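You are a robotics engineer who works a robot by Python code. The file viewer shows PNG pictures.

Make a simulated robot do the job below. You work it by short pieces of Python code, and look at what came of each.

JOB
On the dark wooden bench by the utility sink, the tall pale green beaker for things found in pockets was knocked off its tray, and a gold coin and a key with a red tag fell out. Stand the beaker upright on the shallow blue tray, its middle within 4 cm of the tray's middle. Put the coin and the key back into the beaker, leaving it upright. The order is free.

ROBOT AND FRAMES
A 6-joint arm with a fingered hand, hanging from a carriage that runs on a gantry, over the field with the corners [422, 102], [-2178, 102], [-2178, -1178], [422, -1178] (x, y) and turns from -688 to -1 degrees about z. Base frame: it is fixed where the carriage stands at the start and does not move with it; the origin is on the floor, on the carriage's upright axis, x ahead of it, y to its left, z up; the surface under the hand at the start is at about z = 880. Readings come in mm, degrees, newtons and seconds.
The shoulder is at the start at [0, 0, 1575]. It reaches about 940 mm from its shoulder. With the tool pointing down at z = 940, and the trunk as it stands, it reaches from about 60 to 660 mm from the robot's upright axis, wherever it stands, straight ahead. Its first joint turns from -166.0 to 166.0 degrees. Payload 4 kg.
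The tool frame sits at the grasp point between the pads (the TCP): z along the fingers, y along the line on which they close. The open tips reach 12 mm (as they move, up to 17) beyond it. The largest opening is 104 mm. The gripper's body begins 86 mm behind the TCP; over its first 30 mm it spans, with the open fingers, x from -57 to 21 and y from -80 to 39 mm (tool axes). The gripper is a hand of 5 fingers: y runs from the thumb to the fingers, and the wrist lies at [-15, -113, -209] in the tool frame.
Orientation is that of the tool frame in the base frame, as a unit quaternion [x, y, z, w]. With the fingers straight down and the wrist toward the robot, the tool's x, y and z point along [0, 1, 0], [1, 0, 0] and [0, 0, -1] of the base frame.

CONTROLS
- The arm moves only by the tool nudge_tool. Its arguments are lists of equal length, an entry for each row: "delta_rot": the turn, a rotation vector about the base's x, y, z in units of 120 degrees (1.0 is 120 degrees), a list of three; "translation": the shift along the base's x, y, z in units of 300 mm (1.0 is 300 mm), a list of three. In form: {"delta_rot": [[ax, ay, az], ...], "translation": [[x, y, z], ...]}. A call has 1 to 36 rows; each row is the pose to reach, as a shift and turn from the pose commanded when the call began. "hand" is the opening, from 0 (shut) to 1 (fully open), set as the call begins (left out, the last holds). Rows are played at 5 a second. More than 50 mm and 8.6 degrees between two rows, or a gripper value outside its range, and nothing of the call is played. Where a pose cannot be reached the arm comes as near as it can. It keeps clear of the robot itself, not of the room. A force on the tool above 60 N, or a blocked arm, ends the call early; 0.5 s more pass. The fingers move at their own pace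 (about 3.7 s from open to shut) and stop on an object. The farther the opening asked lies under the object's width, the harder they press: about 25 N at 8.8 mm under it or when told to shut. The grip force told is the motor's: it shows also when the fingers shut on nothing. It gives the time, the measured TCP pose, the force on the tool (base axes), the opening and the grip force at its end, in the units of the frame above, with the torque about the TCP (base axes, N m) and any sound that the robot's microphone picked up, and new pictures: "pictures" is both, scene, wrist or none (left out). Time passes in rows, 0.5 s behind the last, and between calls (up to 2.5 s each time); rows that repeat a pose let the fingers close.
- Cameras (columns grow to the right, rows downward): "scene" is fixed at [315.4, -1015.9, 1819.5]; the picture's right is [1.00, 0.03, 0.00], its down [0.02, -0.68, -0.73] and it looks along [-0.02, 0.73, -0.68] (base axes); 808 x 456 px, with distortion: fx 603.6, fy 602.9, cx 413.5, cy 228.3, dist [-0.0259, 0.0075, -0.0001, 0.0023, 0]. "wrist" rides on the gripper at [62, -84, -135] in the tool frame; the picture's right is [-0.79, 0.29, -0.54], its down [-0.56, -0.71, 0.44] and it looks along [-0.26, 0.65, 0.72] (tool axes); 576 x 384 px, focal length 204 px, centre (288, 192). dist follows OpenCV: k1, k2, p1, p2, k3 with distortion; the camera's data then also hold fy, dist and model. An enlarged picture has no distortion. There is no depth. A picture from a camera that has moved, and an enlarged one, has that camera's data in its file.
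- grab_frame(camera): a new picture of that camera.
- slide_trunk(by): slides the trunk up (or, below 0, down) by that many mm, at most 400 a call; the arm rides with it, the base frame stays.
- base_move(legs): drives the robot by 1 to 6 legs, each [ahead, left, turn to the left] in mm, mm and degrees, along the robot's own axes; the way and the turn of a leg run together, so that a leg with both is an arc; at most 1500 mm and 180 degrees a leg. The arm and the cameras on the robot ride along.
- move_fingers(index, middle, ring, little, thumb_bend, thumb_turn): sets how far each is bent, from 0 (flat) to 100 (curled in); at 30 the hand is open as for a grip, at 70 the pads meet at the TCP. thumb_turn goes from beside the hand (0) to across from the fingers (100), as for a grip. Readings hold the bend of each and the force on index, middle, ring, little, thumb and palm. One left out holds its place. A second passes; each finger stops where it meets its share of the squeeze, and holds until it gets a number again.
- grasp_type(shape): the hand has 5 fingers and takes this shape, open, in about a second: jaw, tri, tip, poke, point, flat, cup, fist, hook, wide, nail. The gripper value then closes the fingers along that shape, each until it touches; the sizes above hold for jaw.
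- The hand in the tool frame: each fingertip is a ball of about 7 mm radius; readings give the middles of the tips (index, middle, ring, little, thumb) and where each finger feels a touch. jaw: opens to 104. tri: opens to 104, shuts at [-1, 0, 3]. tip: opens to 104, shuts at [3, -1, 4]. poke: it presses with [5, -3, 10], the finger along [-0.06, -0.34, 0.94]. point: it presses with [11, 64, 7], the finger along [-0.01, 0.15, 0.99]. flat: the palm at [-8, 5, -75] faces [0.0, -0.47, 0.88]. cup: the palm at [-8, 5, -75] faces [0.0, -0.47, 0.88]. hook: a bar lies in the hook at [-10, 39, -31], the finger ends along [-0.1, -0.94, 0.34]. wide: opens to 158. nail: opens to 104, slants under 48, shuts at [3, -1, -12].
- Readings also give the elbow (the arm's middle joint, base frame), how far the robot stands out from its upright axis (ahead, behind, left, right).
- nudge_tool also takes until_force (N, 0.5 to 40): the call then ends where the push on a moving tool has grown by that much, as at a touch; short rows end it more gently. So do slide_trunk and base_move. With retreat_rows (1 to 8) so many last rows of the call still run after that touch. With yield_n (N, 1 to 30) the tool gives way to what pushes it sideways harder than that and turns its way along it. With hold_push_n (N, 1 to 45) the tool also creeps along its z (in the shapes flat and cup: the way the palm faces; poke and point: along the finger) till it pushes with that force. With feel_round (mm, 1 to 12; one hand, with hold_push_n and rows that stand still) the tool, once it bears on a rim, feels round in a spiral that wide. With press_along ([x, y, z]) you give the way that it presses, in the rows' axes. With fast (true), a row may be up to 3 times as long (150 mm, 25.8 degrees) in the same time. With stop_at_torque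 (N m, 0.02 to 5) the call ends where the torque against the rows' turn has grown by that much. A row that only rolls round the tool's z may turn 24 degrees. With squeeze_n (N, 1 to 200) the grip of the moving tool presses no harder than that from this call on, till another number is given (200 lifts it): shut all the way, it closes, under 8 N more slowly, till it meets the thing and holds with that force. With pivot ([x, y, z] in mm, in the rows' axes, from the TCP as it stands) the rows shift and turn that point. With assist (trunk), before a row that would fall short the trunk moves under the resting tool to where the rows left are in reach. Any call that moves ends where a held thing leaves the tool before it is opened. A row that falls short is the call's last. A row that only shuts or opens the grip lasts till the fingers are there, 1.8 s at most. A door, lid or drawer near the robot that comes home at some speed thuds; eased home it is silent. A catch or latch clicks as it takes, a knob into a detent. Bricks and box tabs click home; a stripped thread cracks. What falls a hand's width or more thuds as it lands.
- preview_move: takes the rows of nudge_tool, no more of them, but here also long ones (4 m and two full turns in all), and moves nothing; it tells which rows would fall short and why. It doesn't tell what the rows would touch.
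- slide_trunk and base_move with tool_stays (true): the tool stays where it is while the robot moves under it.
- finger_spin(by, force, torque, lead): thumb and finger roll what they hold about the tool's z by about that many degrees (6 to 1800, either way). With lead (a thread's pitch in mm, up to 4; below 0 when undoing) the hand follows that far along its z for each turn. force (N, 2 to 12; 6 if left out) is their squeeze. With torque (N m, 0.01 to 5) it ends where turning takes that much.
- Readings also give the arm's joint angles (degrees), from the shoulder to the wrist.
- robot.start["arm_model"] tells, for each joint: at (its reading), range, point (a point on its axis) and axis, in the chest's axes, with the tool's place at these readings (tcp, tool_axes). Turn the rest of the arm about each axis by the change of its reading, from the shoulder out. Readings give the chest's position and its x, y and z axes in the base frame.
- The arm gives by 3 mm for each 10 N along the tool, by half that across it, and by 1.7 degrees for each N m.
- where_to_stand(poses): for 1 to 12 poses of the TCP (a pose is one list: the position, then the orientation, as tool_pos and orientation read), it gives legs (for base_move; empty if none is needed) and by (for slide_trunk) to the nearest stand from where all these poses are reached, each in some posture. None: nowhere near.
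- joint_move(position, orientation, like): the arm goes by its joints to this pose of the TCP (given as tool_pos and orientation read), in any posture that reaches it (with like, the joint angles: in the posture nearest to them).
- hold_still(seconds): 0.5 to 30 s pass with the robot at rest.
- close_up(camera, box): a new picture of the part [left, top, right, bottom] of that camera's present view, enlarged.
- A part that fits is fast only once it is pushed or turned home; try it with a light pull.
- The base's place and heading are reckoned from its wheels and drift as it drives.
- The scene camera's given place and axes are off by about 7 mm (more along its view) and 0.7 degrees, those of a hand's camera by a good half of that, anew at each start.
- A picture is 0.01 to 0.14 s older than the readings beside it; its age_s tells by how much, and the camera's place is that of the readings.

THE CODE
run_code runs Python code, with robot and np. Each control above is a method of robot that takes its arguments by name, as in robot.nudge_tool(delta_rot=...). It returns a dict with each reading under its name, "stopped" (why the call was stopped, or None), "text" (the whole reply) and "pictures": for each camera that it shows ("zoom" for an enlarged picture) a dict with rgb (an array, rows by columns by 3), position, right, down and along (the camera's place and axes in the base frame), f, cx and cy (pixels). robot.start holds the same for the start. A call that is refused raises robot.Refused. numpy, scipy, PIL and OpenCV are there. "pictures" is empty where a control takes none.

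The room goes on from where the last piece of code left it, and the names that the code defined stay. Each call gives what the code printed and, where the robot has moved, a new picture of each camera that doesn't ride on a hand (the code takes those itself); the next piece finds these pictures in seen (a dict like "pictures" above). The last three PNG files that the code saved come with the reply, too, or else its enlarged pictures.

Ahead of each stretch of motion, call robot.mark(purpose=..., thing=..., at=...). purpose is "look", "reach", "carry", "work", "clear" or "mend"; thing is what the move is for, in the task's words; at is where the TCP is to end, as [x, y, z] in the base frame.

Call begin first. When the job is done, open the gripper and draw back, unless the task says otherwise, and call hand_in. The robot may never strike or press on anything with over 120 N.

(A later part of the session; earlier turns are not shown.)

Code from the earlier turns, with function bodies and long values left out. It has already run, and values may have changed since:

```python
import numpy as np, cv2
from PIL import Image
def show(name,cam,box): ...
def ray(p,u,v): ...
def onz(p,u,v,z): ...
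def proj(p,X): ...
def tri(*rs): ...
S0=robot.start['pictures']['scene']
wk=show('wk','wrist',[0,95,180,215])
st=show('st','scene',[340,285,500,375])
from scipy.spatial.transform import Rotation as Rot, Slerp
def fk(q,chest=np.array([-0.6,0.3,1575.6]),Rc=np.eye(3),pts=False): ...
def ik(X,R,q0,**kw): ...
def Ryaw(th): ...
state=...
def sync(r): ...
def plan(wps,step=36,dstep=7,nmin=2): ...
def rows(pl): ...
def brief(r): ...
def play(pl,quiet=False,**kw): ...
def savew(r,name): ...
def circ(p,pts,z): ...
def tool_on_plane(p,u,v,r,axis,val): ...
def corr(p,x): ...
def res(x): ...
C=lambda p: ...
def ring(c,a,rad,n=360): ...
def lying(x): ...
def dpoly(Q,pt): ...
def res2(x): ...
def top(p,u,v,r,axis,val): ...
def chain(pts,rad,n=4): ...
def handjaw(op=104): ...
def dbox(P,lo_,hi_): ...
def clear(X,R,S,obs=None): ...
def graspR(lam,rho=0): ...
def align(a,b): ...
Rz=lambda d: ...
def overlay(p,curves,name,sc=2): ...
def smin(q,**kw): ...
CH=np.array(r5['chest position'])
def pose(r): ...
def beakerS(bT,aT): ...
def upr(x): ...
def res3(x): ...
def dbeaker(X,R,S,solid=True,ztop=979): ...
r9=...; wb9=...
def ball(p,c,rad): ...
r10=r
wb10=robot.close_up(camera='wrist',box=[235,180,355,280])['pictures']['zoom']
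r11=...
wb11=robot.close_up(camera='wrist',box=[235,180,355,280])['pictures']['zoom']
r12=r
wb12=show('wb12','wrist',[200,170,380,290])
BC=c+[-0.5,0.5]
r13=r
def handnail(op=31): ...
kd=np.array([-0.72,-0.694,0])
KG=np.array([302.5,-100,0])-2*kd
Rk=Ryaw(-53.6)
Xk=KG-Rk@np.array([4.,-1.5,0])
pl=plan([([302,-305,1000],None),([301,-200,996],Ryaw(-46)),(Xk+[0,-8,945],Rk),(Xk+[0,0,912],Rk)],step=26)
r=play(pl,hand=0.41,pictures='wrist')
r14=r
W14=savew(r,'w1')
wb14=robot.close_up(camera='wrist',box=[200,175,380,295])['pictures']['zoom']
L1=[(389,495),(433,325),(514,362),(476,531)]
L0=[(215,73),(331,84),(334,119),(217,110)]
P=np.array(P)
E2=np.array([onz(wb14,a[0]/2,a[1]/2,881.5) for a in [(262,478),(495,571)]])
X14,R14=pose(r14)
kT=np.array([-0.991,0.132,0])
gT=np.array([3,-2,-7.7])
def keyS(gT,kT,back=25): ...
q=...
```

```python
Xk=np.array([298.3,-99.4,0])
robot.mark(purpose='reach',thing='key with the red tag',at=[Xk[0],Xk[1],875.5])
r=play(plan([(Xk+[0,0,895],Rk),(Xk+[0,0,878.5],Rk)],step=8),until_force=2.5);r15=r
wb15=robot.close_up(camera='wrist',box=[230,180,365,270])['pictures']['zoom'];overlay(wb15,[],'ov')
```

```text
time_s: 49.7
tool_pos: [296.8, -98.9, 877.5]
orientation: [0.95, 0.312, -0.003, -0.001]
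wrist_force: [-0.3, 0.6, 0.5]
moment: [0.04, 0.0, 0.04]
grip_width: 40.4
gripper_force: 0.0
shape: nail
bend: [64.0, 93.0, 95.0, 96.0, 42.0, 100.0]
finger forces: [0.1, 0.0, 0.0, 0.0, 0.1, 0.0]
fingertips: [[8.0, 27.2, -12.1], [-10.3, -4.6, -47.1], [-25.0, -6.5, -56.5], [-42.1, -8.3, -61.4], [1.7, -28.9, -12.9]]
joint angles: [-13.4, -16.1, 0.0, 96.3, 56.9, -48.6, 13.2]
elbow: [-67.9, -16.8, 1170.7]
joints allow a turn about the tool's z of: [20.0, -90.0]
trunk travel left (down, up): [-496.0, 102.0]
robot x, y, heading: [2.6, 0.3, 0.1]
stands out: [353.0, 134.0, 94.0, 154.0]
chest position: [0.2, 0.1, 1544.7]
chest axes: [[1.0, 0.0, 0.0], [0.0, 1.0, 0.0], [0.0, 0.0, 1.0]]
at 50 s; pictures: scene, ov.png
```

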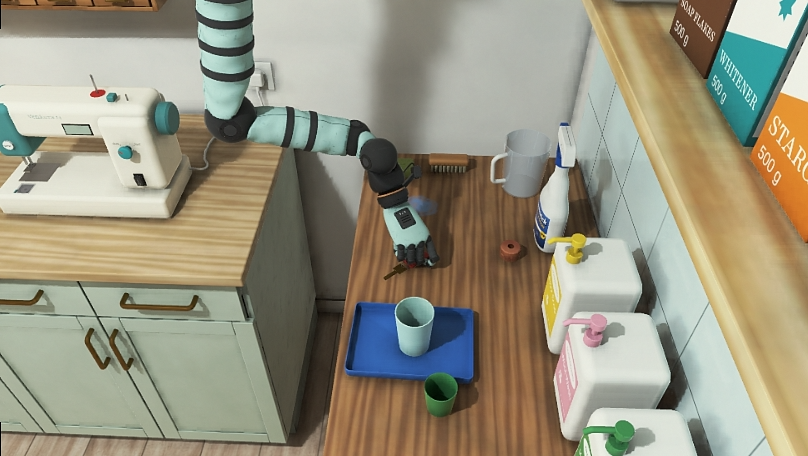

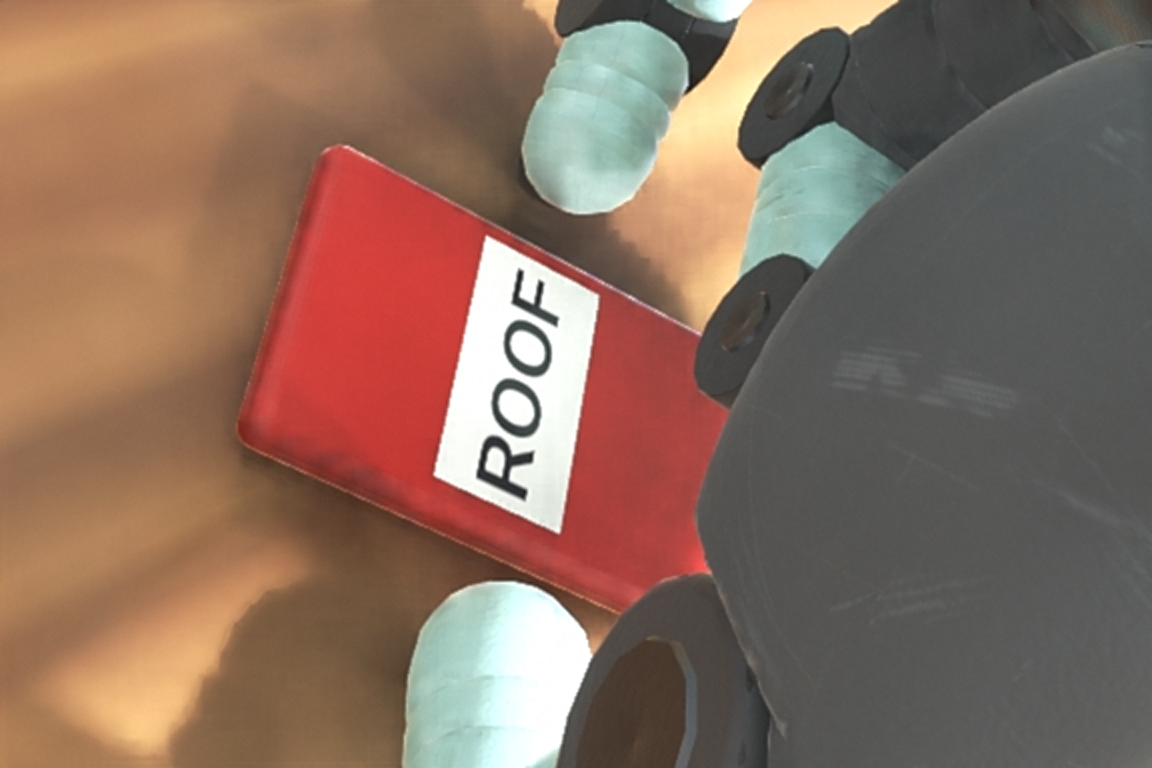

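```python
r=play([(state['X']+[0,0,-1],state['R'])]*4,hold_push_n=3,quiet=True);brief(r);print(r.get('mean force'))
if r['wrist_force'][2]>1.2:
    r=play([(state['X'],state['R'])]*7,hand=0,squeeze_n=7,hold_push_n=3);r16=r
wb16=robot.close_up(camera='wrist',box=[230,180,365,270])['pictures']['zoom'];overlay(wb16,[],'ov')
sk16=show('sk16','scene',[350,215,485,291])
```

```text
{'stopped': None, 'time_s': 50.9, 'tool_pos': [297.0, -98.0, 874.3], 'orientation': [0.95, 0.312, -0.002, 0.0], 'wrist_force': [-1.4, 1.4, 3.0], 'grip_width': 41.5, 'gripper_force': 0.0, 'finger forces': [1.7, 0.1, 0.0, 0.0, 0.1, 0.1], 'fingertips': [[8.0, 27.2, -12.1], [-10.3, -4.6, -47.1], [-25.0, -6.5, -56.5], [-42.1, -8.3, -61.4], [1.7, -28.9, -12.9]], 'joint angles': [-13.3, -16.1, 0.0, 95.8, 56.3, -48.2, 13.9]}
[-0.14, -0.53, 2.17]
time_s: 53.3
tool_pos: [297.3, -98.1, 873.9]
orientation: [0.95, 0.312, -0.002, 0.0]
wrist_force: [0.1, -0.5, 3.2]
mean force: [-0.24, -0.19, 2.41]
moment: [0.01, -0.01, 0.0]
grip_width: 27.7
gripper_force: 4.6
shape: nail
bend: [71.0, 98.0, 100.0, 100.0, 50.0, 100.0]
finger forces: [5.1, 0.0, 0.0, 0.0, 4.8, 0.0]
fingertips: [[7.6, 19.5, -11.9], [-10.1, -4.0, -54.0], [-27.1, -6.1, -62.0], [-42.4, -9.1, -66.8], [-0.2, -21.9, -13.6]]
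touch: [[7.3, 14.5, -8.8], -, -, -, [0.3, -16.8, -9.4]]
joint angles: [-13.2, -16.0, 0.0, 95.7, 56.2, -48.2, 13.9]
elbow: [-69.2, -15.2, 1170.4]
joints allow a turn about the tool's z of: [20.0, -90.0]
trunk travel left (down, up): [-496.0, 102.0]
robot x, y, heading: [2.6, 0.3, 0.1]
stands out: [350.0, 133.0, 94.0, 154.0]
chest position: [0.2, 0.1, 1544.7]
chest axes: [[1.0, 0.0, 0.0001], [0.0, 1.0, 0.0], [-0.0001, 0.0, 1.0]]
sk16 (455, 808, 3) {'position': array([  315.4, -1015.9,  1819.5]), 'right': array([1.  , 0.03, 0.  ]), 'down': array([ 0.02, -0.68, -0.73]), 'along': array([-0.02,  0.73, -0.68]), 'f': 3610.2, 'cx': 380.2, 'cy': 79.4, 'age_s': 0.079}
at 53 s; pictures: scene, ov.png, sk16.png
```

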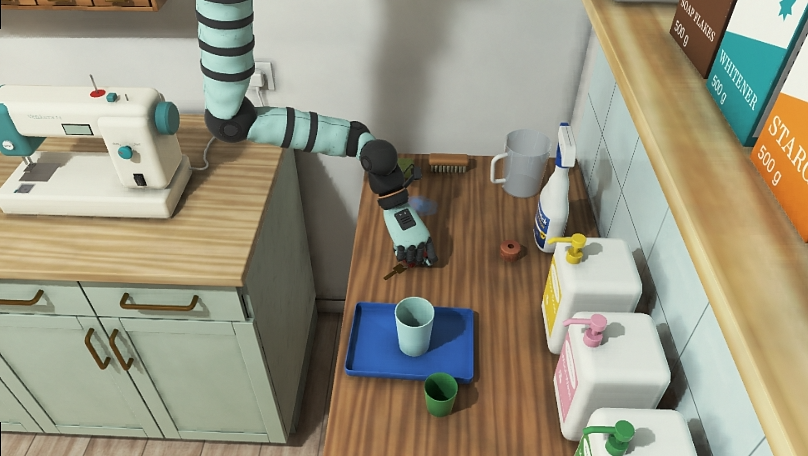

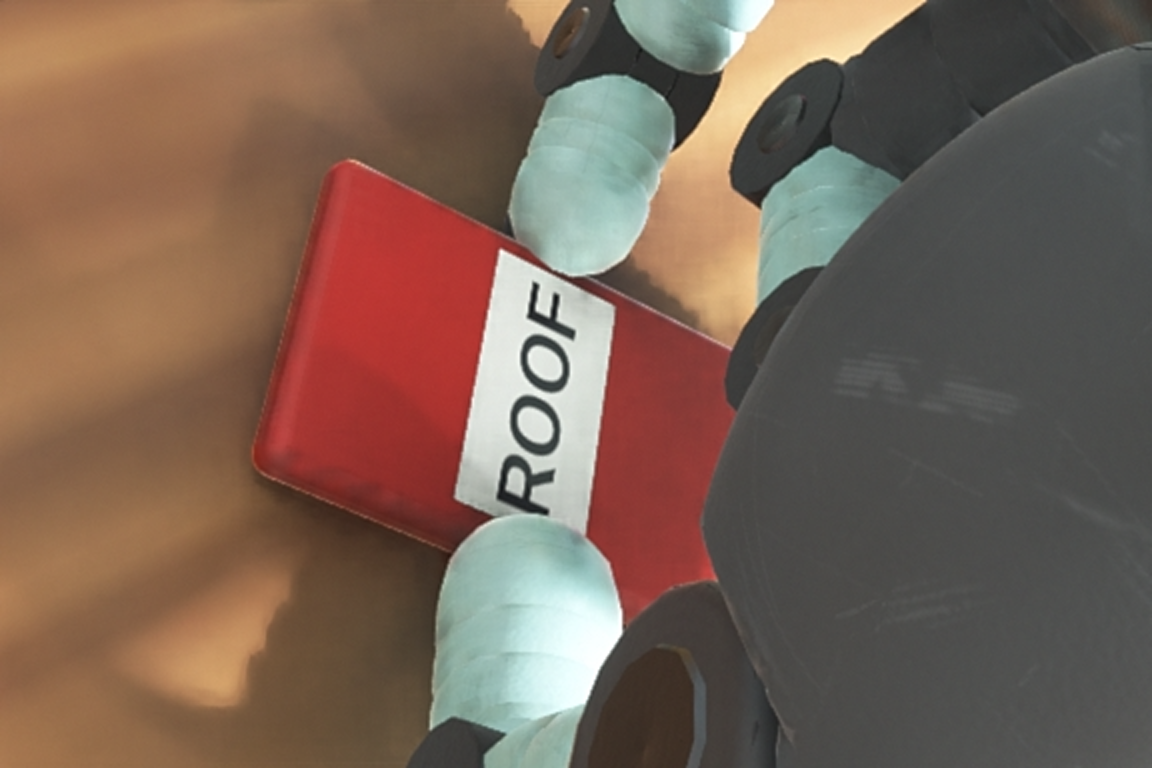

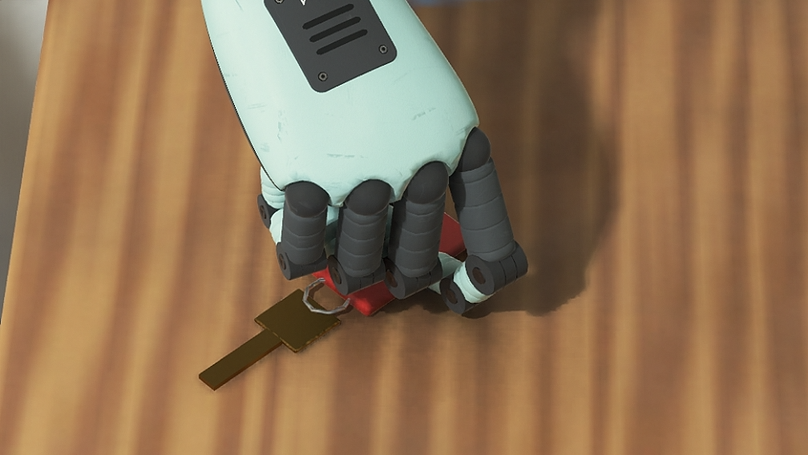

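```python
robot.mark(purpose='carry',thing='key with the red tag into the beaker',at=[333,-331,1030])
X=state['X'];R=state['R']
r=play([(X+[0,0,z],R) for z in (4,11,19,27,35,40)]);r17=r
wb17=robot.close_up(camera='wrist',box=[230,180,365,270])['pictures']['zoom'];overlay(wb17,[],'ov')
sk17=show('sk17','scene',[350,205,485,281])
```

```text
time_s: 55.0
tool_pos: [297.6, -98.6, 914.2]
orientation: [0.95, 0.312, -0.003, -0.001]
wrist_force: [0.3, -0.3, 0.3]
moment: [-0.03, 0.02, -0.02]
grip_width: 24.6
gripper_force: 7.1
shape: nail
bend: [71.0, 100.0, 100.0, 100.0, 50.0, 100.0]
finger forces: [5.8, 0.1, 0.1, 0.0, 5.8, 0.0]
fingertips: [[7.2, 18.3, -10.9], [-9.0, -2.4, -58.6], [-27.0, -3.9, -65.8], [-43.4, -7.0, -71.1], [-1.0, -23.1, -13.1]]
touch: [[3.6, 14.0, -6.3], -, -, -, [-0.1, -18.2, -5.6]]
joint angles: [-15.1, -16.0, 0.0, 103.6, 66.2, -52.2, 3.2]
elbow: [-64.0, -16.9, 1170.5]
joints allow a turn about the tool's z of: [10.0, -80.0]
trunk travel left (down, up): [-496.0, 102.0]
robot x, y, heading: [2.6, 0.3, 0.1]
stands out: [348.0, 129.0, 99.0, 154.0]
chest position: [0.2, 0.1, 1544.7]
chest axes: [[1.0, 0.0, 0.0], [0.0, 1.0, 0.0], [0.0, 0.0, 1.0]]
sk17 (455, 808, 3) {'position': array([  315.4, -1015.9,  1819.5]), 'right': array([1.  , 0.03, 0.  ]), 'down': array([ 0.02, -0.68, -0.73]), 'along': array([-0.02,  0.73, -0.68]), 'f': 3610.2, 'cx': 380.2, 'cy': 139.4, 'age_s': 0.101}
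at 55 s; pictures: scene, ov.png, sk17.png
```

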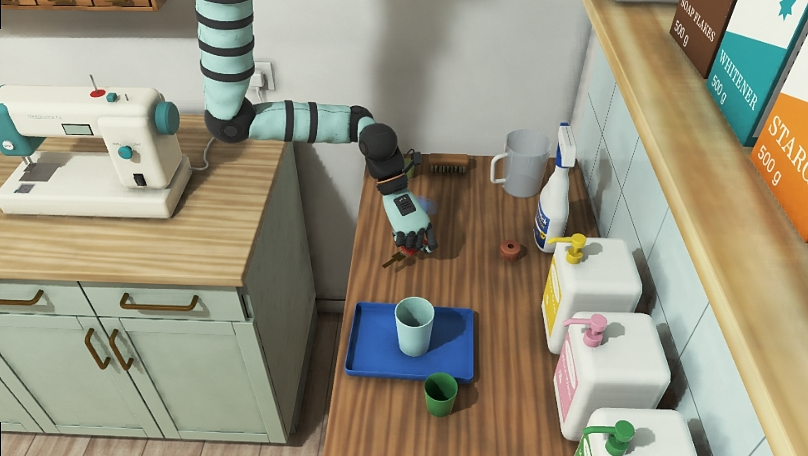

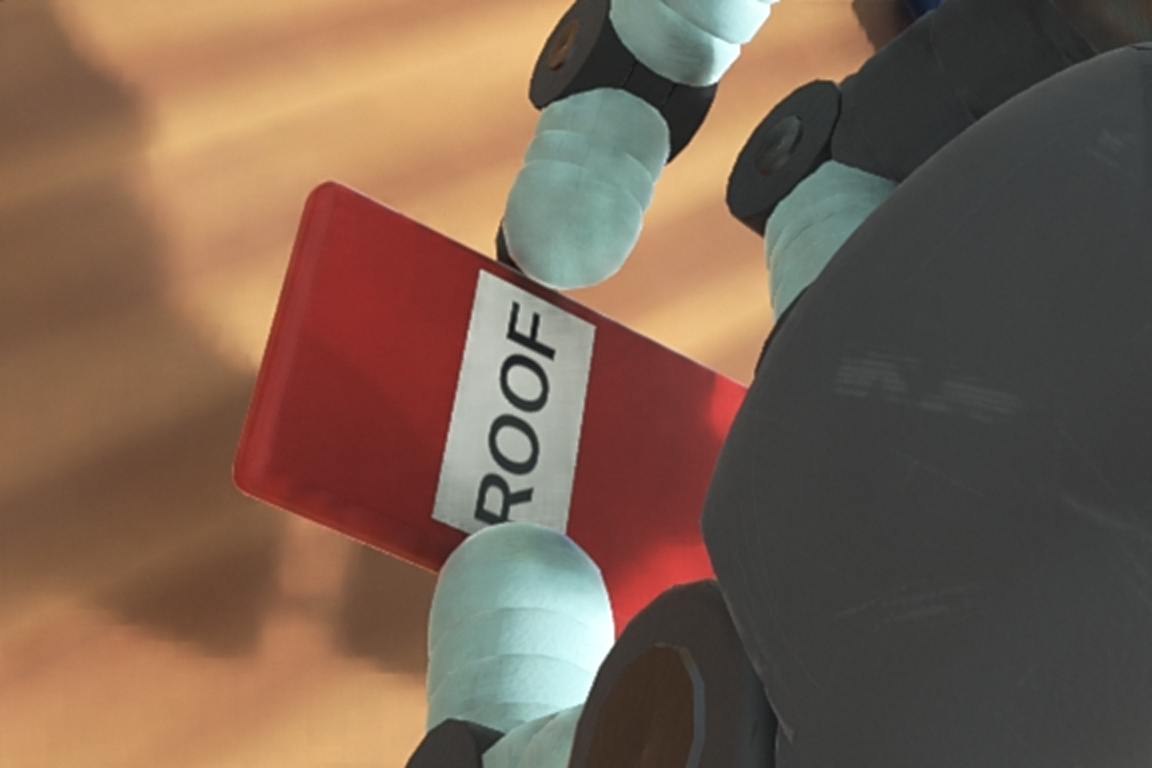

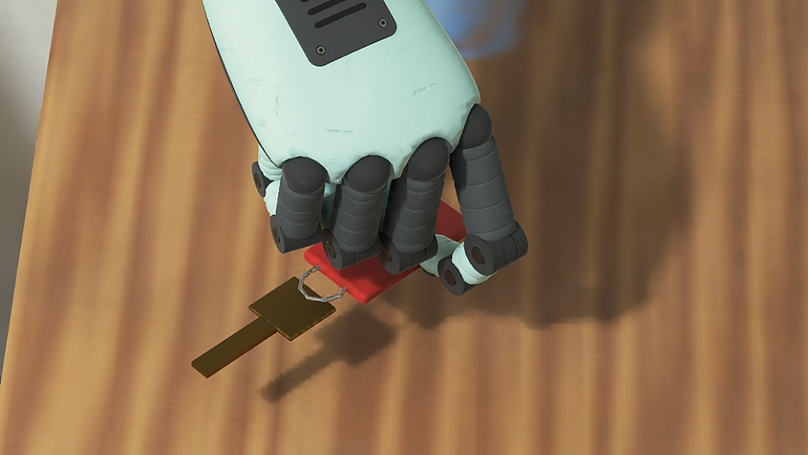

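```python
X17,R17=pose(r17)
t16=top(C(sk16),206,382,r16,2,-(882.5-873.9));gT=np.array([2.5,-2.1,-6.8]);Lk=np.linalg.norm(t16-[3.5,-1.2,-9]);print(t16,Lk)
for z in (-7,-4,-1,2): 
    t=top(C(sk17),199,369,r17,2,z);print(t,np.linalg.norm(t-gT))
tT=top(C(sk17),199,369,r17,2,-3);kT=(tT-gT)/np.linalg.norm(tT-gT);tT=gT+kT*Lk
lam=20;az=-48
k0=R17@kT;h=k0[:2]/np.linalg.norm(k0[:2]);kdn=np.r_[h*np.sin(np.radians(lam)),-np.cos(np.radians(lam))]
Ri=Rz(az)@align(k0,kdn)@R17;k=Ri@kT
Xa=np.r_[BC,996]-Ri@tT
sl=Slerp([0,1],Rot.from_matrix([state['R'],Ri]))
pl=plan([([303,-130,985],sl(.2).as_matrix()),([318,-225,1068],sl(.62).as_matrix()),(Xa,Ri)],step=22,dstep=6)
q=r17['joint angles'];ok=True
for X,R in pl:
    q,e=ik(X,R,q,chest=CH);d1=dbeaker(X,R,handnail(31),True,980);d2=dbeaker(X,R,keyS(gT,kT,117-Lk),True,980)
    print(X.round(0),q.round(0),round(e,1),d1,d2,(X+R@tT).round(0));ok&=(e<1 and d1>20 and d2>10)
pv=robot.preview_move(**rows(pl));print(pv['text'],ok)
if ok and pv['text'].startswith('every row'):
    robot.mark(purpose='carry',thing='key with the red tag into the beaker',at=(Xa-[0,0,48]).tolist())
    r=play(pl,pictures='wrist');r18=r;W18=savew(r,'w1')
    sk18=show('sk18','scene',[335,245,505,360])
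```

```text
[-86.52  18.76  -8.6 ] 92.20605376499331
[-88.88  18.9   -7.  ] 93.75777935455636
[-87.4   16.48  -4.  ] 91.84061882631718
[-85.92  14.06  -1.  ] 90.07191993552001
[-84.44  11.64   2.  ] 88.46058824644572
[ 298. -101.  925.] [-14. -17.   0. 106.  66. -52.   4.] 0.0 138.6 141.4 [ 235. -165.  925.]
[ 299. -108.  943.] [-12. -19.   0. 110.  65. -53.   5.] 0.0 134.5 136.6 [ 234. -169.  939.]
[ 301. -117.  963.] [ -9. -20.   0. 115.  62. -53.   7.] 0.0 128.0 130.1 [ 234. -176.  953.]
[ 303. -127.  981.] [ -5. -21.   0. 118.  58. -53.  11.] 0.0 120.8 122.5 [ 234. -183.  965.]
[ 305. -139.  998.] [  1. -23.   0. 121.  50. -53.  17.] 0.0 113.5 114.4 [ 235. -191.  975.]
[ 307. -153. 1016.] [  9. -25.   0. 124.  40. -53.  24.] 0.0 106.8 105.2 [ 237. -200.  986.]
[ 309. -169. 1033.] [ 18. -26.   0. 126.  28. -53.  33.] 0.0 101.5 95.3 [ 239. -211.  996.]
[ 312. -187. 1049.] [ 28. -26.   0. 127.  14. -52.  42.] 0.0 97.3 85.1 [ 243. -223. 1005.]
[ 315. -205. 1061.] [ 38. -25.   0. 127.   1. -51.  51.] 0.0 93.2 74.4 [ 248. -236. 1010.]
[ 318. -223. 1068.] [ 46. -24.   0. 126.  -9. -48.  59.] 0.0 87.6 62.2 [ 254. -249. 1011.]
[ 321. -241. 1071.] [ 52. -23.   0. 124. -16. -45.  66.] 0.0 80.6 48.4 [ 261. -262. 1008.]
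[ 325. -260. 1073.] [ 56. -21.   0. 121. -20. -41.  71.] 0.0 74.6 34.3 [ 269. -276. 1005.]
[ 329. -280. 1075.] [ 59. -20.   0. 118. -22. -38.  76.] 0.0 67.3 22.2 [ 278. -290. 1003.]
[ 333. -301. 1077.] [ 61. -18.   0. 115. -23. -34.  81.] 0.0 61.9 17.4 [ 288. -306. 1000.]
[ 337. -320. 1077.] [ 62. -16.   0. 112. -23. -31.  85.] 0.0 58.0 15.9 [ 297. -321.  997.]
[ 340. -331. 1077.] [ 62. -15.   0. 110. -23. -29.  87.] 0.0 55.7 14.5 [ 303. -329.  996.]
every row is in reach
fingertips at the last pose, as now bent (base frame): [[331.0, -350.0, 1085.0], [281.0, -327.0, 1091.0], [268.0, -322.0, 1078.0], [258.0, -315.0, 1066.0], [330.0, -308.0, 1086.0]] True
time_s: 58.6
tool_pos: [340.2, -332.4, 1078.5]
orientation: [0.827, -0.083, 0.554, -0.055]
wrist_force: [-0.1, 0.8, -0.1]
moment: [0.02, 0.0, 0.02]
grip_width: 24.6
gripper_force: 6.9
shape: nail
bend: [71.0, 100.0, 100.0, 100.0, 50.0, 100.0]
finger forces: [5.8, 0.0, 0.0, 0.0, 6.0, 0.1]
fingertips: [[7.2, 18.3, -10.9], [-9.0, -2.4, -58.6], [-27.0, -3.9, -65.8], [-43.4, -7.0, -71.1], [-1.0, -23.1, -13.1]]
touch: [[3.0, 13.9, -5.8], -, -, -, [0.6, -18.0, -5.8]]
joint angles: [62.2, -14.5, 0.0, 109.9, -22.8, -29.5, 87.0]
elbow: [-28.3, 49.9, 1172.5]
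joints allow a turn about the tool's z of: [40.0, -80.0]
trunk travel left (down, up): [-496.0, 102.0]
robot x, y, heading: [2.6, 0.3, 0.1]
stands out: [343.0, 96.0, 121.0, 393.0]
chest position: [0.2, 0.1, 1544.7]
chest axes: [[1.0, 0.0, 0.0], [0.0, 1.0, 0.0], [0.0, 0.0, 1.0]]
sk18 (455, 808, 3) {'position': array([  315.4, -1015.9,  1819.5]), 'right': array([1.  , 0.03, 0.  ]), 'down': array([ 0.02, -0.68, -0.73]), 'along': array([-0.02,  0.73, -0.68]), 'f': 2380.2, 'cx': 378.9, 'cy': -66.0, 'age_s': 0.108}
at 59 s; pictures: scene, w1.png, sk18.png
```

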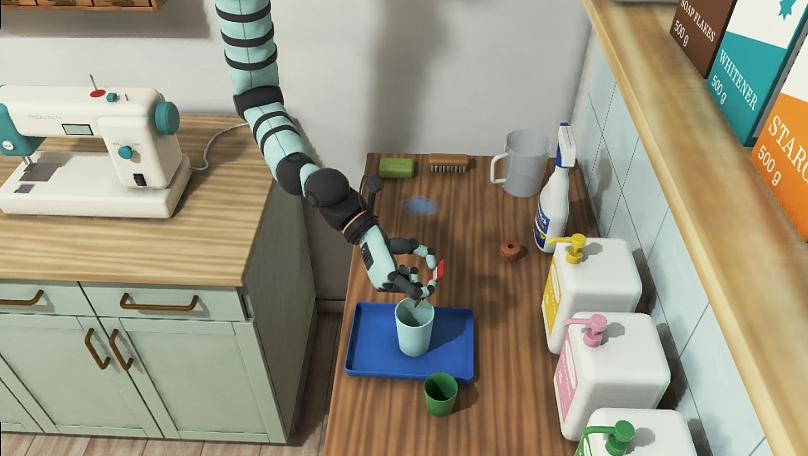

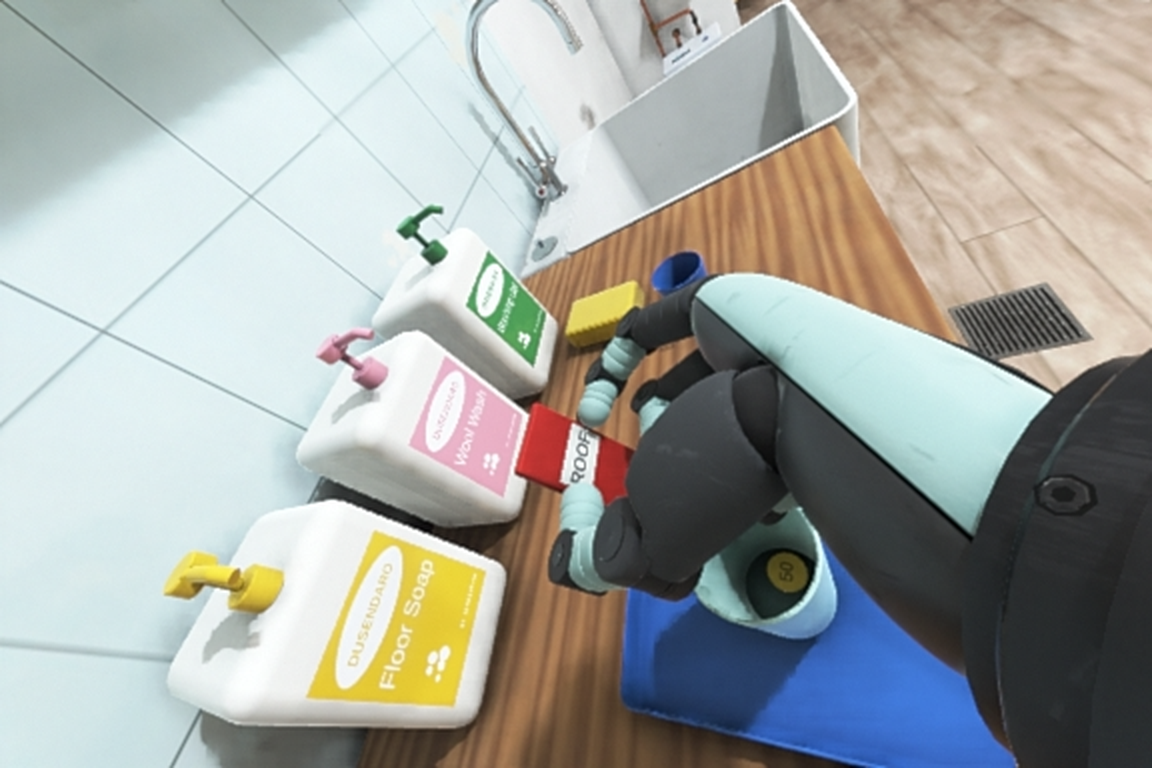

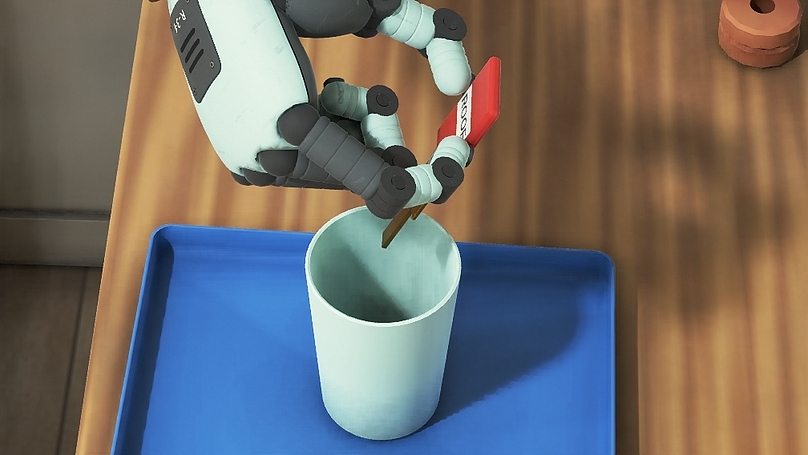

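```python
X18,R18=pose(r18)
print(proj(C(sk18),X18+R18@tT),proj(C(sk18),np.r_[BC,980]),proj(C(sk18),X18+R18@gT))
best=[]
yax=np.cross(k,[0,0,1.]);yax/=np.linalg.norm(yax);hb=np.r_[k[:2]/np.linalg.norm(k[:2]),0]
for dl in [-15,-10,-5,0,5,10]:
    R=Rot.from_rotvec(np.radians(dl)*yax).as_matrix()@Ri;kk=R@kT;b=None
    for dep in range(20,60,2):
        for o in range(0,24,3):
            for o2 in (-6,0,6):
                X=np.r_[BC,980-dep]+hb*o+yax*o2-R@tT
                d1=dbeaker(X,R,handnail(40),False,980);d2=dbeaker(X,R,keyS(gT,kT,117-Lk),False,980)
                if d1>=10 and d2>=9: b=(round(np.degrees(np.arccos(-kk[2]))),dep,o,o2,d1,d2,X.round(1))
    print(dl,b)
S=handnail(31);Pw=X18+S[:,:3]@R18.T
overlay(C(sk18),[ball(sk18,p,s) for p,s in zip(Pw[24:60],S[24:60,3])]+[ring(np.r_[BC,980],np.array([0,0,1.]),34.7)],'ov',1)
```

```text
[379.19 243.39] [377.41 265.9 ] [457.87 112.62]
-15 (5, 36, 18, 0, 10.4, 10.2, array([ 299.3, -330.9, 1032.1]))
-10 (10, 32, 18, 0, 10.5, 10.5, array([ 306.9, -330.9, 1034.6]))
-5 (15, 30, 18, 0, 11.1, 10.6, array([ 314.4, -331. , 1034.3]))
0 (20, 30, 18, 0, 11.0, 10.6, array([ 321.6, -331. , 1031.4]))
5 (25, 34, 3, 6, 10.2, 10.4, array([ 343.6, -325.2, 1023.9]))
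10 (30, 36, 6, 6, 10.6, 10.3, array([ 347.3, -325.2, 1017.8]))
at 59 s; pictures: ov.png
```

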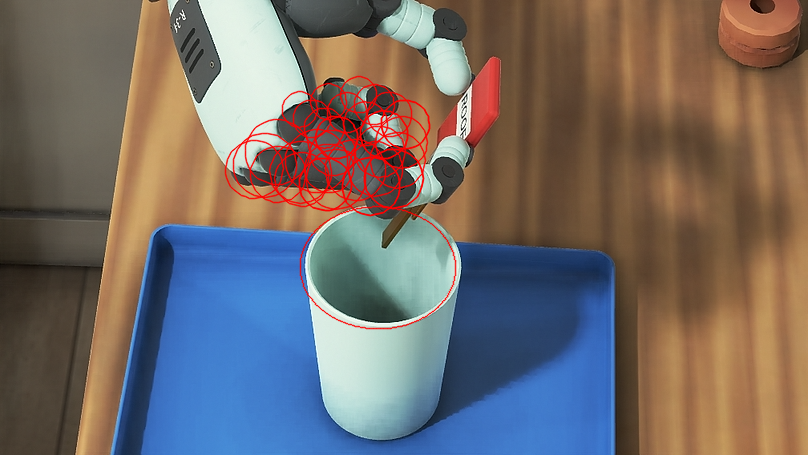

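```python
Rf=Rot.from_rotvec(np.radians(-7)*yax).as_matrix()@Ri
Xf=np.r_[BC+[0.5,1],980-31]+hb*10-Rf@tT
print(Xf,dbeaker(Xf,Rf,handnail(48),False,980),dbeaker(Xf,Rf,keyS(gT,kT,117-Lk),False,980))
robot.mark(purpose='carry',thing='key with the red tag into the beaker',at=Xf.tolist())
r=play(plan([(Xf,Rf)],step=8),until_force=2.5,quiet=True);brief(r);r19=r
sk19=show('sk19','scene',[335,255,505,370])
if r['stopped'] is None and r['finger forces'][0]>2:
    robot.mark(purpose='clear',thing='key with the red tag',at=Xf.tolist())
    r=play([(state['X'],state['R'])]*4,hand=0.45,pictures='wrist');savew(r,'w1')
    sk20=show('sk20','scene',[335,255,505,370])
```

```text
[ 319.94 -330.01 1034.28] 6.1 18.3
{'stopped': None, 'time_s': 61.0, 'tool_pos': [318.4, -329.6, 1034.0], 'orientation': [0.791, -0.079, 0.603, -0.06], 'wrist_force': [-0.1, -0.3, 0.1], 'grip_width': 24.6, 'gripper_force': 6.9, 'finger forces': [5.8, 0.0, 0.0, 0.0, 6.0, 0.1], 'fingertips': [[7.2, 18.3, -10.9], [-9.0, -2.4, -58.6], [-27.0, -3.9, -65.8], [-43.4, -7.0, -71.1], [-1.0, -23.1, -13.1]], 'joint angles': [70.2, -15.4, 0.0, 98.3, -30.5, -13.0, 85.8]}
sk19 (455, 808, 3) {'position': array([  315.4, -1015.9,  1819.5]), 'right': array([1.  , 0.03, 0.  ]), 'down': array([ 0.02, -0.68, -0.73]), 'along': array([-0.02,  0.73, -0.68]), 'f': 2380.2, 'cx': 378.9, 'cy': -105.5, 'age_s': 0.049}
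time_s: 63.0
tool_pos: [318.5, -329.6, 1034.0]
orientation: [0.792, -0.081, 0.603, -0.06]
wrist_force: [0.2, 0.1, 0.2]
mean force: [0.04, -0.04, 0.01]
moment: [0.02, 0.04, 0.02]
grip_width: 47.8
gripper_force: 0.0
shape: nail
bend: [61.0, 93.0, 95.0, 96.0, 39.0, 100.0]
finger forces: [0.0, 0.0, 0.1, 0.0, 0.0, 0.0]
fingertips: [[8.8, 29.0, -12.1], [-11.0, -4.0, -47.6], [-26.1, -6.6, -56.4], [-42.2, -10.5, -61.6], [0.1, -31.0, -11.8]]
joint angles: [70.2, -15.4, 0.0, 98.3, -30.4, -13.0, 85.8]
elbow: [-20.3, 56.1, 1172.1]
joints allow a turn about the tool's z of: [60.0, -60.0]
trunk travel left (down, up): [-496.0, 102.0]
robot x, y, heading: [2.6, 0.3, 0.1]
stands out: [321.0, 94.0, 128.0, 398.0]
chest position: [0.2, 0.1, 1544.7]
chest axes: [[1.0, 0.0, 0.0], [0.0, 1.0, 0.0], [0.0, 0.0, 1.0]]
sk20 (455, 808, 3) {'position': array([  315.4, -1015.9,  1819.5]), 'right': array([1.  , 0.03, 0.  ]), 'down': array([ 0.02, -0.68, -0.73]), 'along': array([-0.02,  0.73, -0.68]), 'f': 2380.2, 'cx': 378.9, 'cy': -105.5, 'age_s': 0.053}
at 63 s; pictures: scene, sk19.png, w1.png, sk20.png
```

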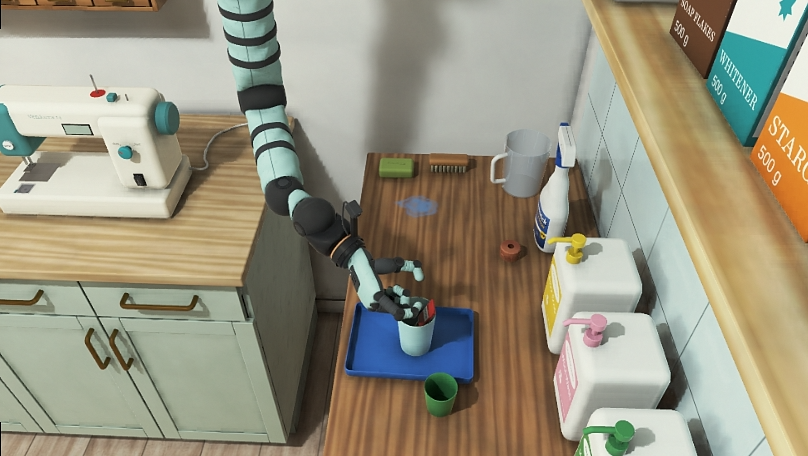

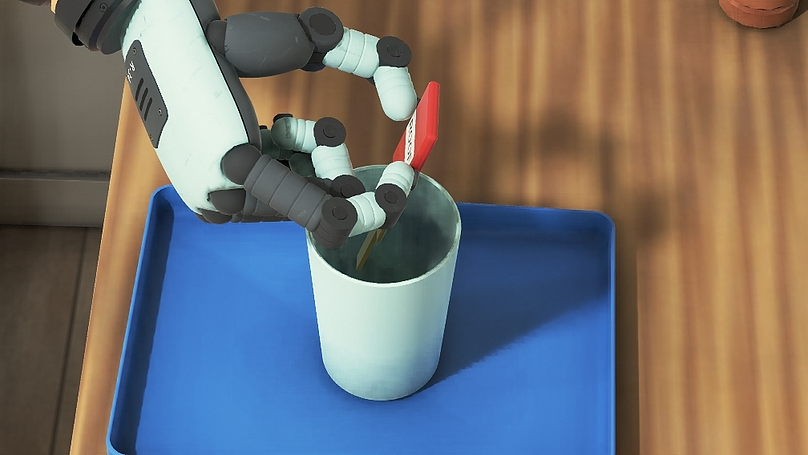

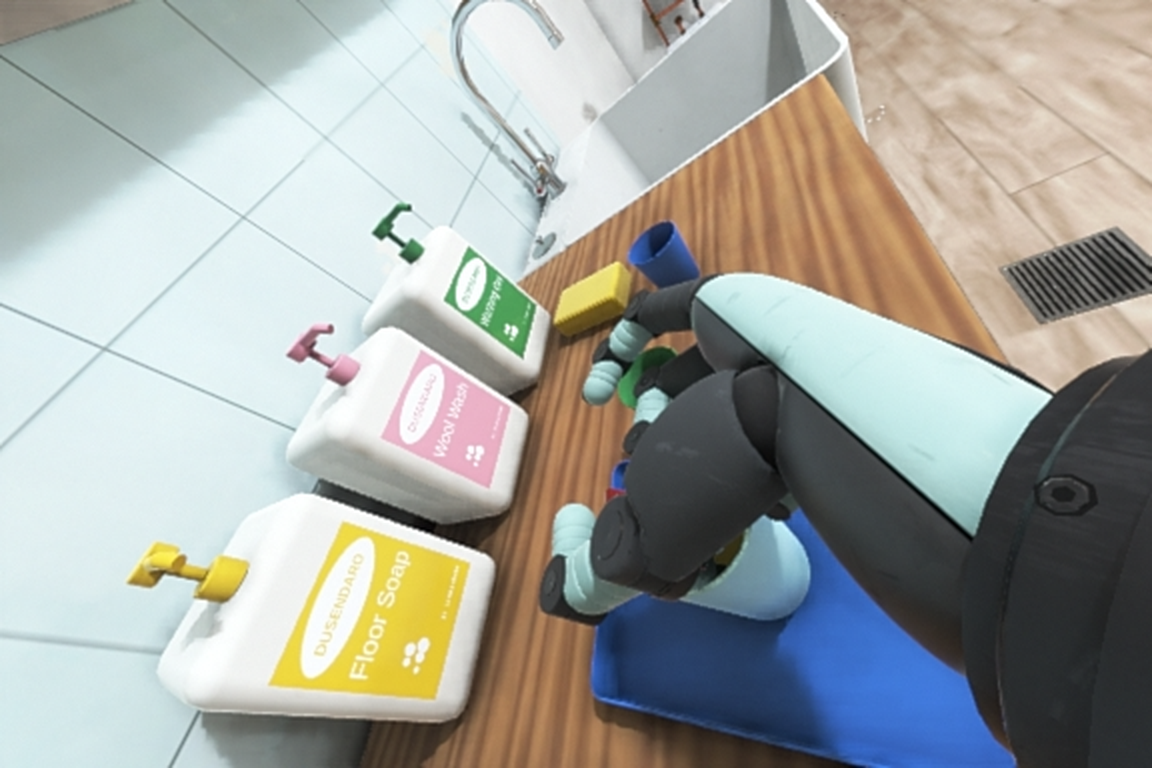

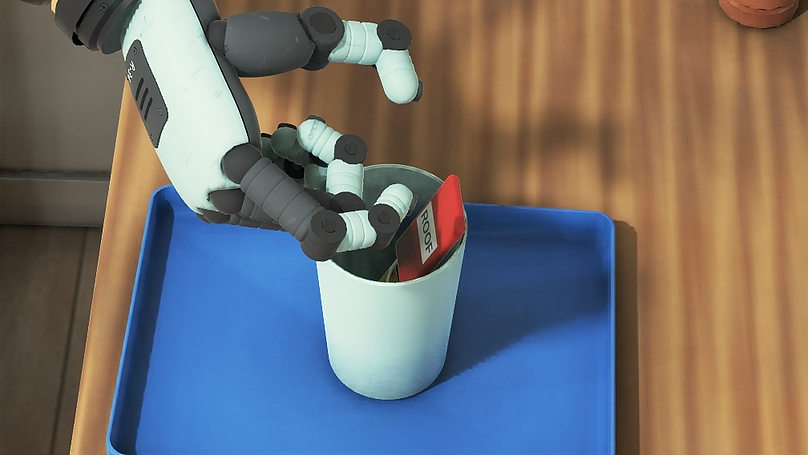

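```python
Xe=np.array([325,-335,1130.])
robot.mark(purpose='clear',thing='beaker with the coin and the key',at=Xe.tolist())
pl=plan([(state['X']+[0,0,35],None),(Xe,Ri)],step=10)
print(robot.preview_move(**rows(pl))['text'])
r=play(pl,hand=1.0,pictures='wrist');r21=r;W21=savew(r,'w1')
u,v=proj(W21,np.r_[BC,940]);print(u,v)
wb21=robot.close_up(camera='wrist',box=[int(u-60),int(min(v-40,304)),int(u+60),int(min(v+40,384))])['pictures']['zoom'];overlay(wb21,[],'ov')
sk21=show('sk21','scene',[325,275,525,395])
```

```text
every row is in reach
fingertips at the last pose, as now bent (base frame): [[315.0, -365.0, 1137.0], [278.0, -329.0, 1139.0], [264.0, -323.0, 1129.0], [252.0, -317.0, 1117.0], [316.0, -304.0, 1140.0]]
time_s: 65.5
tool_pos: [324.4, -335.7, 1129.7]
orientation: [0.827, -0.083, 0.554, -0.055]
wrist_force: [0.7, 0.4, -0.1]
moment: [-0.02, 0.01, -0.02]
grip_width: 98.8
gripper_force: 0.0
shape: nail
bend: [30.0, 93.0, 95.0, 96.0, 33.0, 98.0]
finger forces: [0.1, 0.0, 0.0, 0.1, 0.0, 0.0]
fingertips: [[10.7, 58.2, 2.2], [-11.0, -4.0, -47.6], [-26.1, -6.6, -56.4], [-42.2, -10.5, -61.6], [0.6, -58.9, 2.2]]
joint angles: [67.8, -14.1, 0.0, 119.1, -31.8, -37.5, 93.5]
elbow: [-21.0, 52.6, 1172.8]
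joints allow a turn about the tool's z of: [20.0, -90.0]
trunk travel left (down, up): [-496.0, 102.0]
robot x, y, heading: [2.6, 0.3, 0.1]
stands out: [344.0, 94.0, 126.0, 404.0]
chest position: [0.3, 0.1, 1544.7]
chest axes: [[1.0, 0.0, 0.0001], [0.0, 1.0, 0.0], [-0.0001, 0.0, 1.0]]
381.396660847011 295.5156462919025
sk21 (455, 808, 3) {'position': array([  315.4, -1015.9,  1819.5]), 'right': array([1.  , 0.03, 0.  ]), 'down': array([ 0.02, -0.68, -0.73]), 'along': array([-0.02,  0.73, -0.68]), 'f': 2278.0, 'cx': 361.2, 'cy': -176.7, 'age_s': 0.071}
at 66 s; pictures: scene, w1.png, ov.png, sk21.png
```

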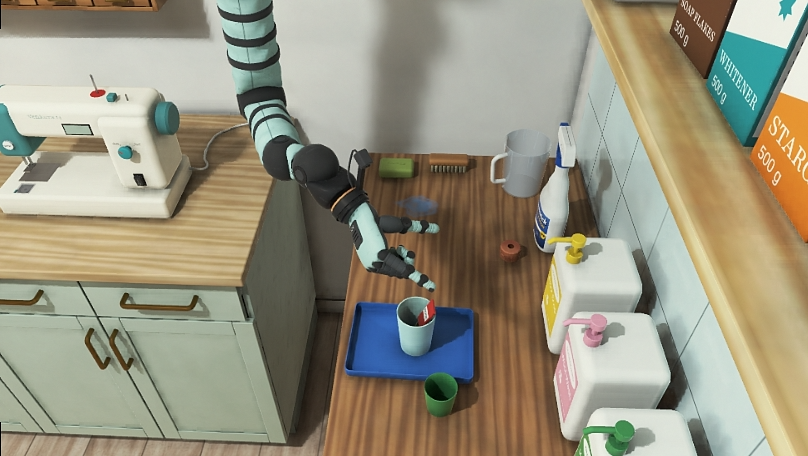

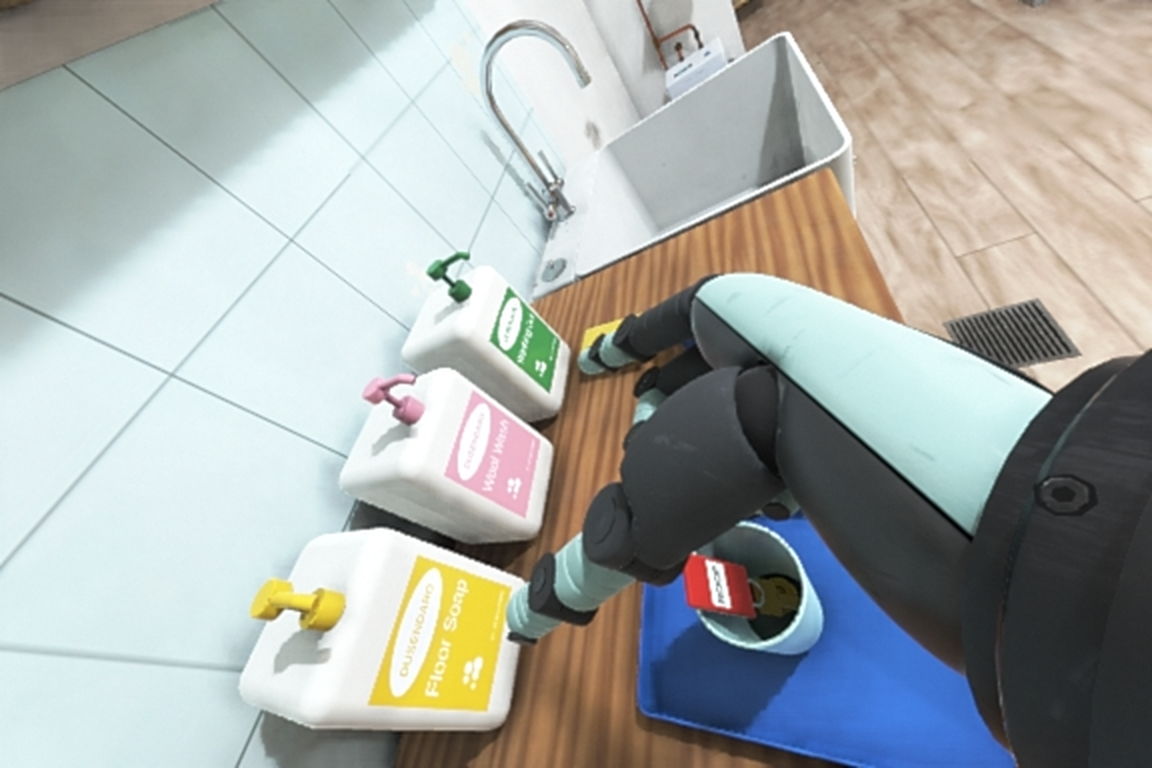

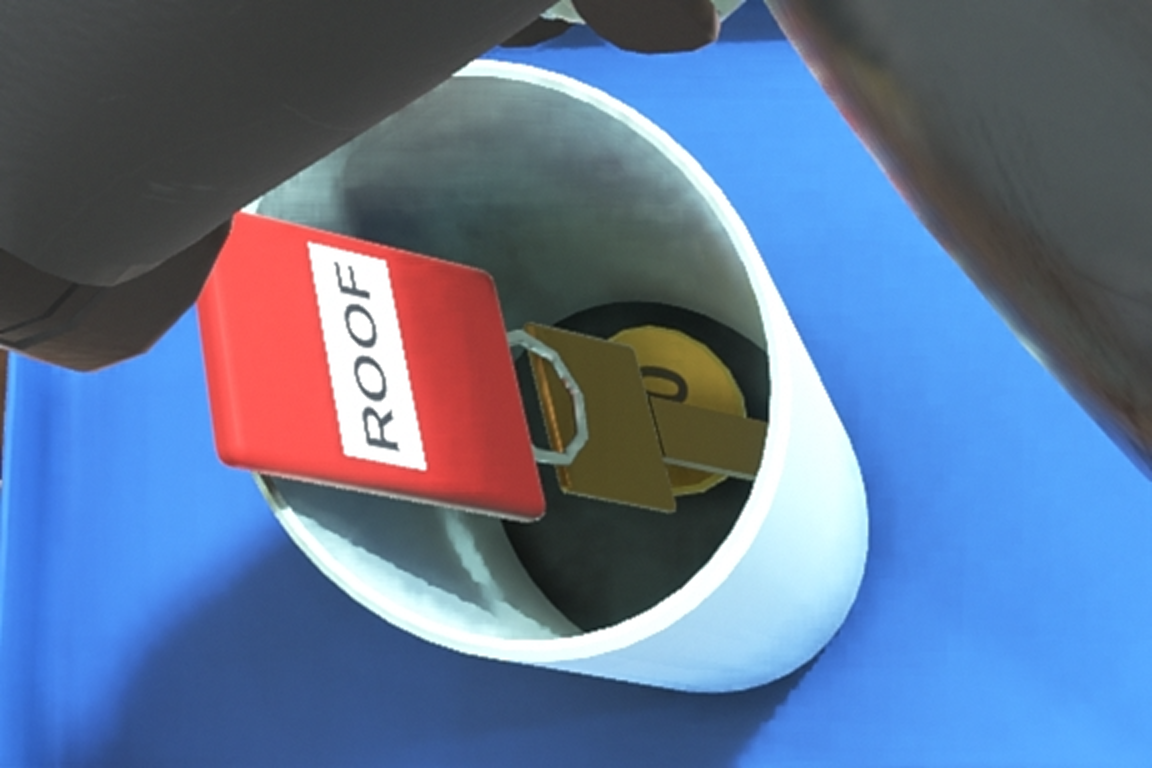

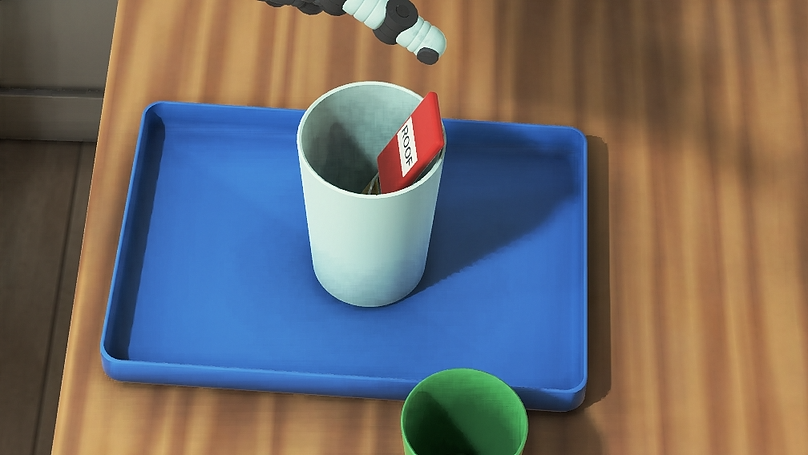

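```python
tn=np.mean([onz(C(sk21),*a,899) for a in [(145,99),(586,127),(588,392),(98,358)]],0)
t0=np.mean([onz(C(st),*a,899) for a in [(113,69),(702,86),(722,432),(74,410)]],0)
cr=circ(C(sk21),[(297,138),(315,103),(345,85),(372,81),(405,88),(432,173),(400,194),(370,199),(335,190),(308,168)],979)
cb=circ(C(sk21),[(313,265),(325,289),(345,302),(370,307),(398,301),(418,284)],884)
print(tn,t0,cr,cb,'offset',np.linalg.norm(cb[0]-tn[:2]),'tray shift',np.linalg.norm(tn-t0))
Image.fromarray(np.vstack([S0['rgb'][100:,300:720],seen['scene']['rgb'][100:,300:720]])).save('cmp.png')
```

```text
[ 300.86 -324.04  899.  ] [ 315.56 -311.69  899.  ] (array([ 308.41, -326.75]), np.float64(34.7), np.float64(0.35)) (array([ 308.73, -326.23]), np.float64(28.0), np.float64(0.08)) offset 8.168763334646089 tray shift 19.203242825844182
at 66 s; pictures: cmp.png
```

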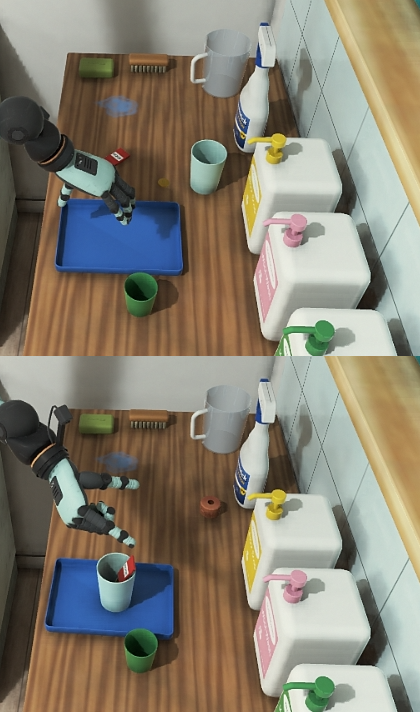

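Request:
hand_in()

```text
Handed in.
```

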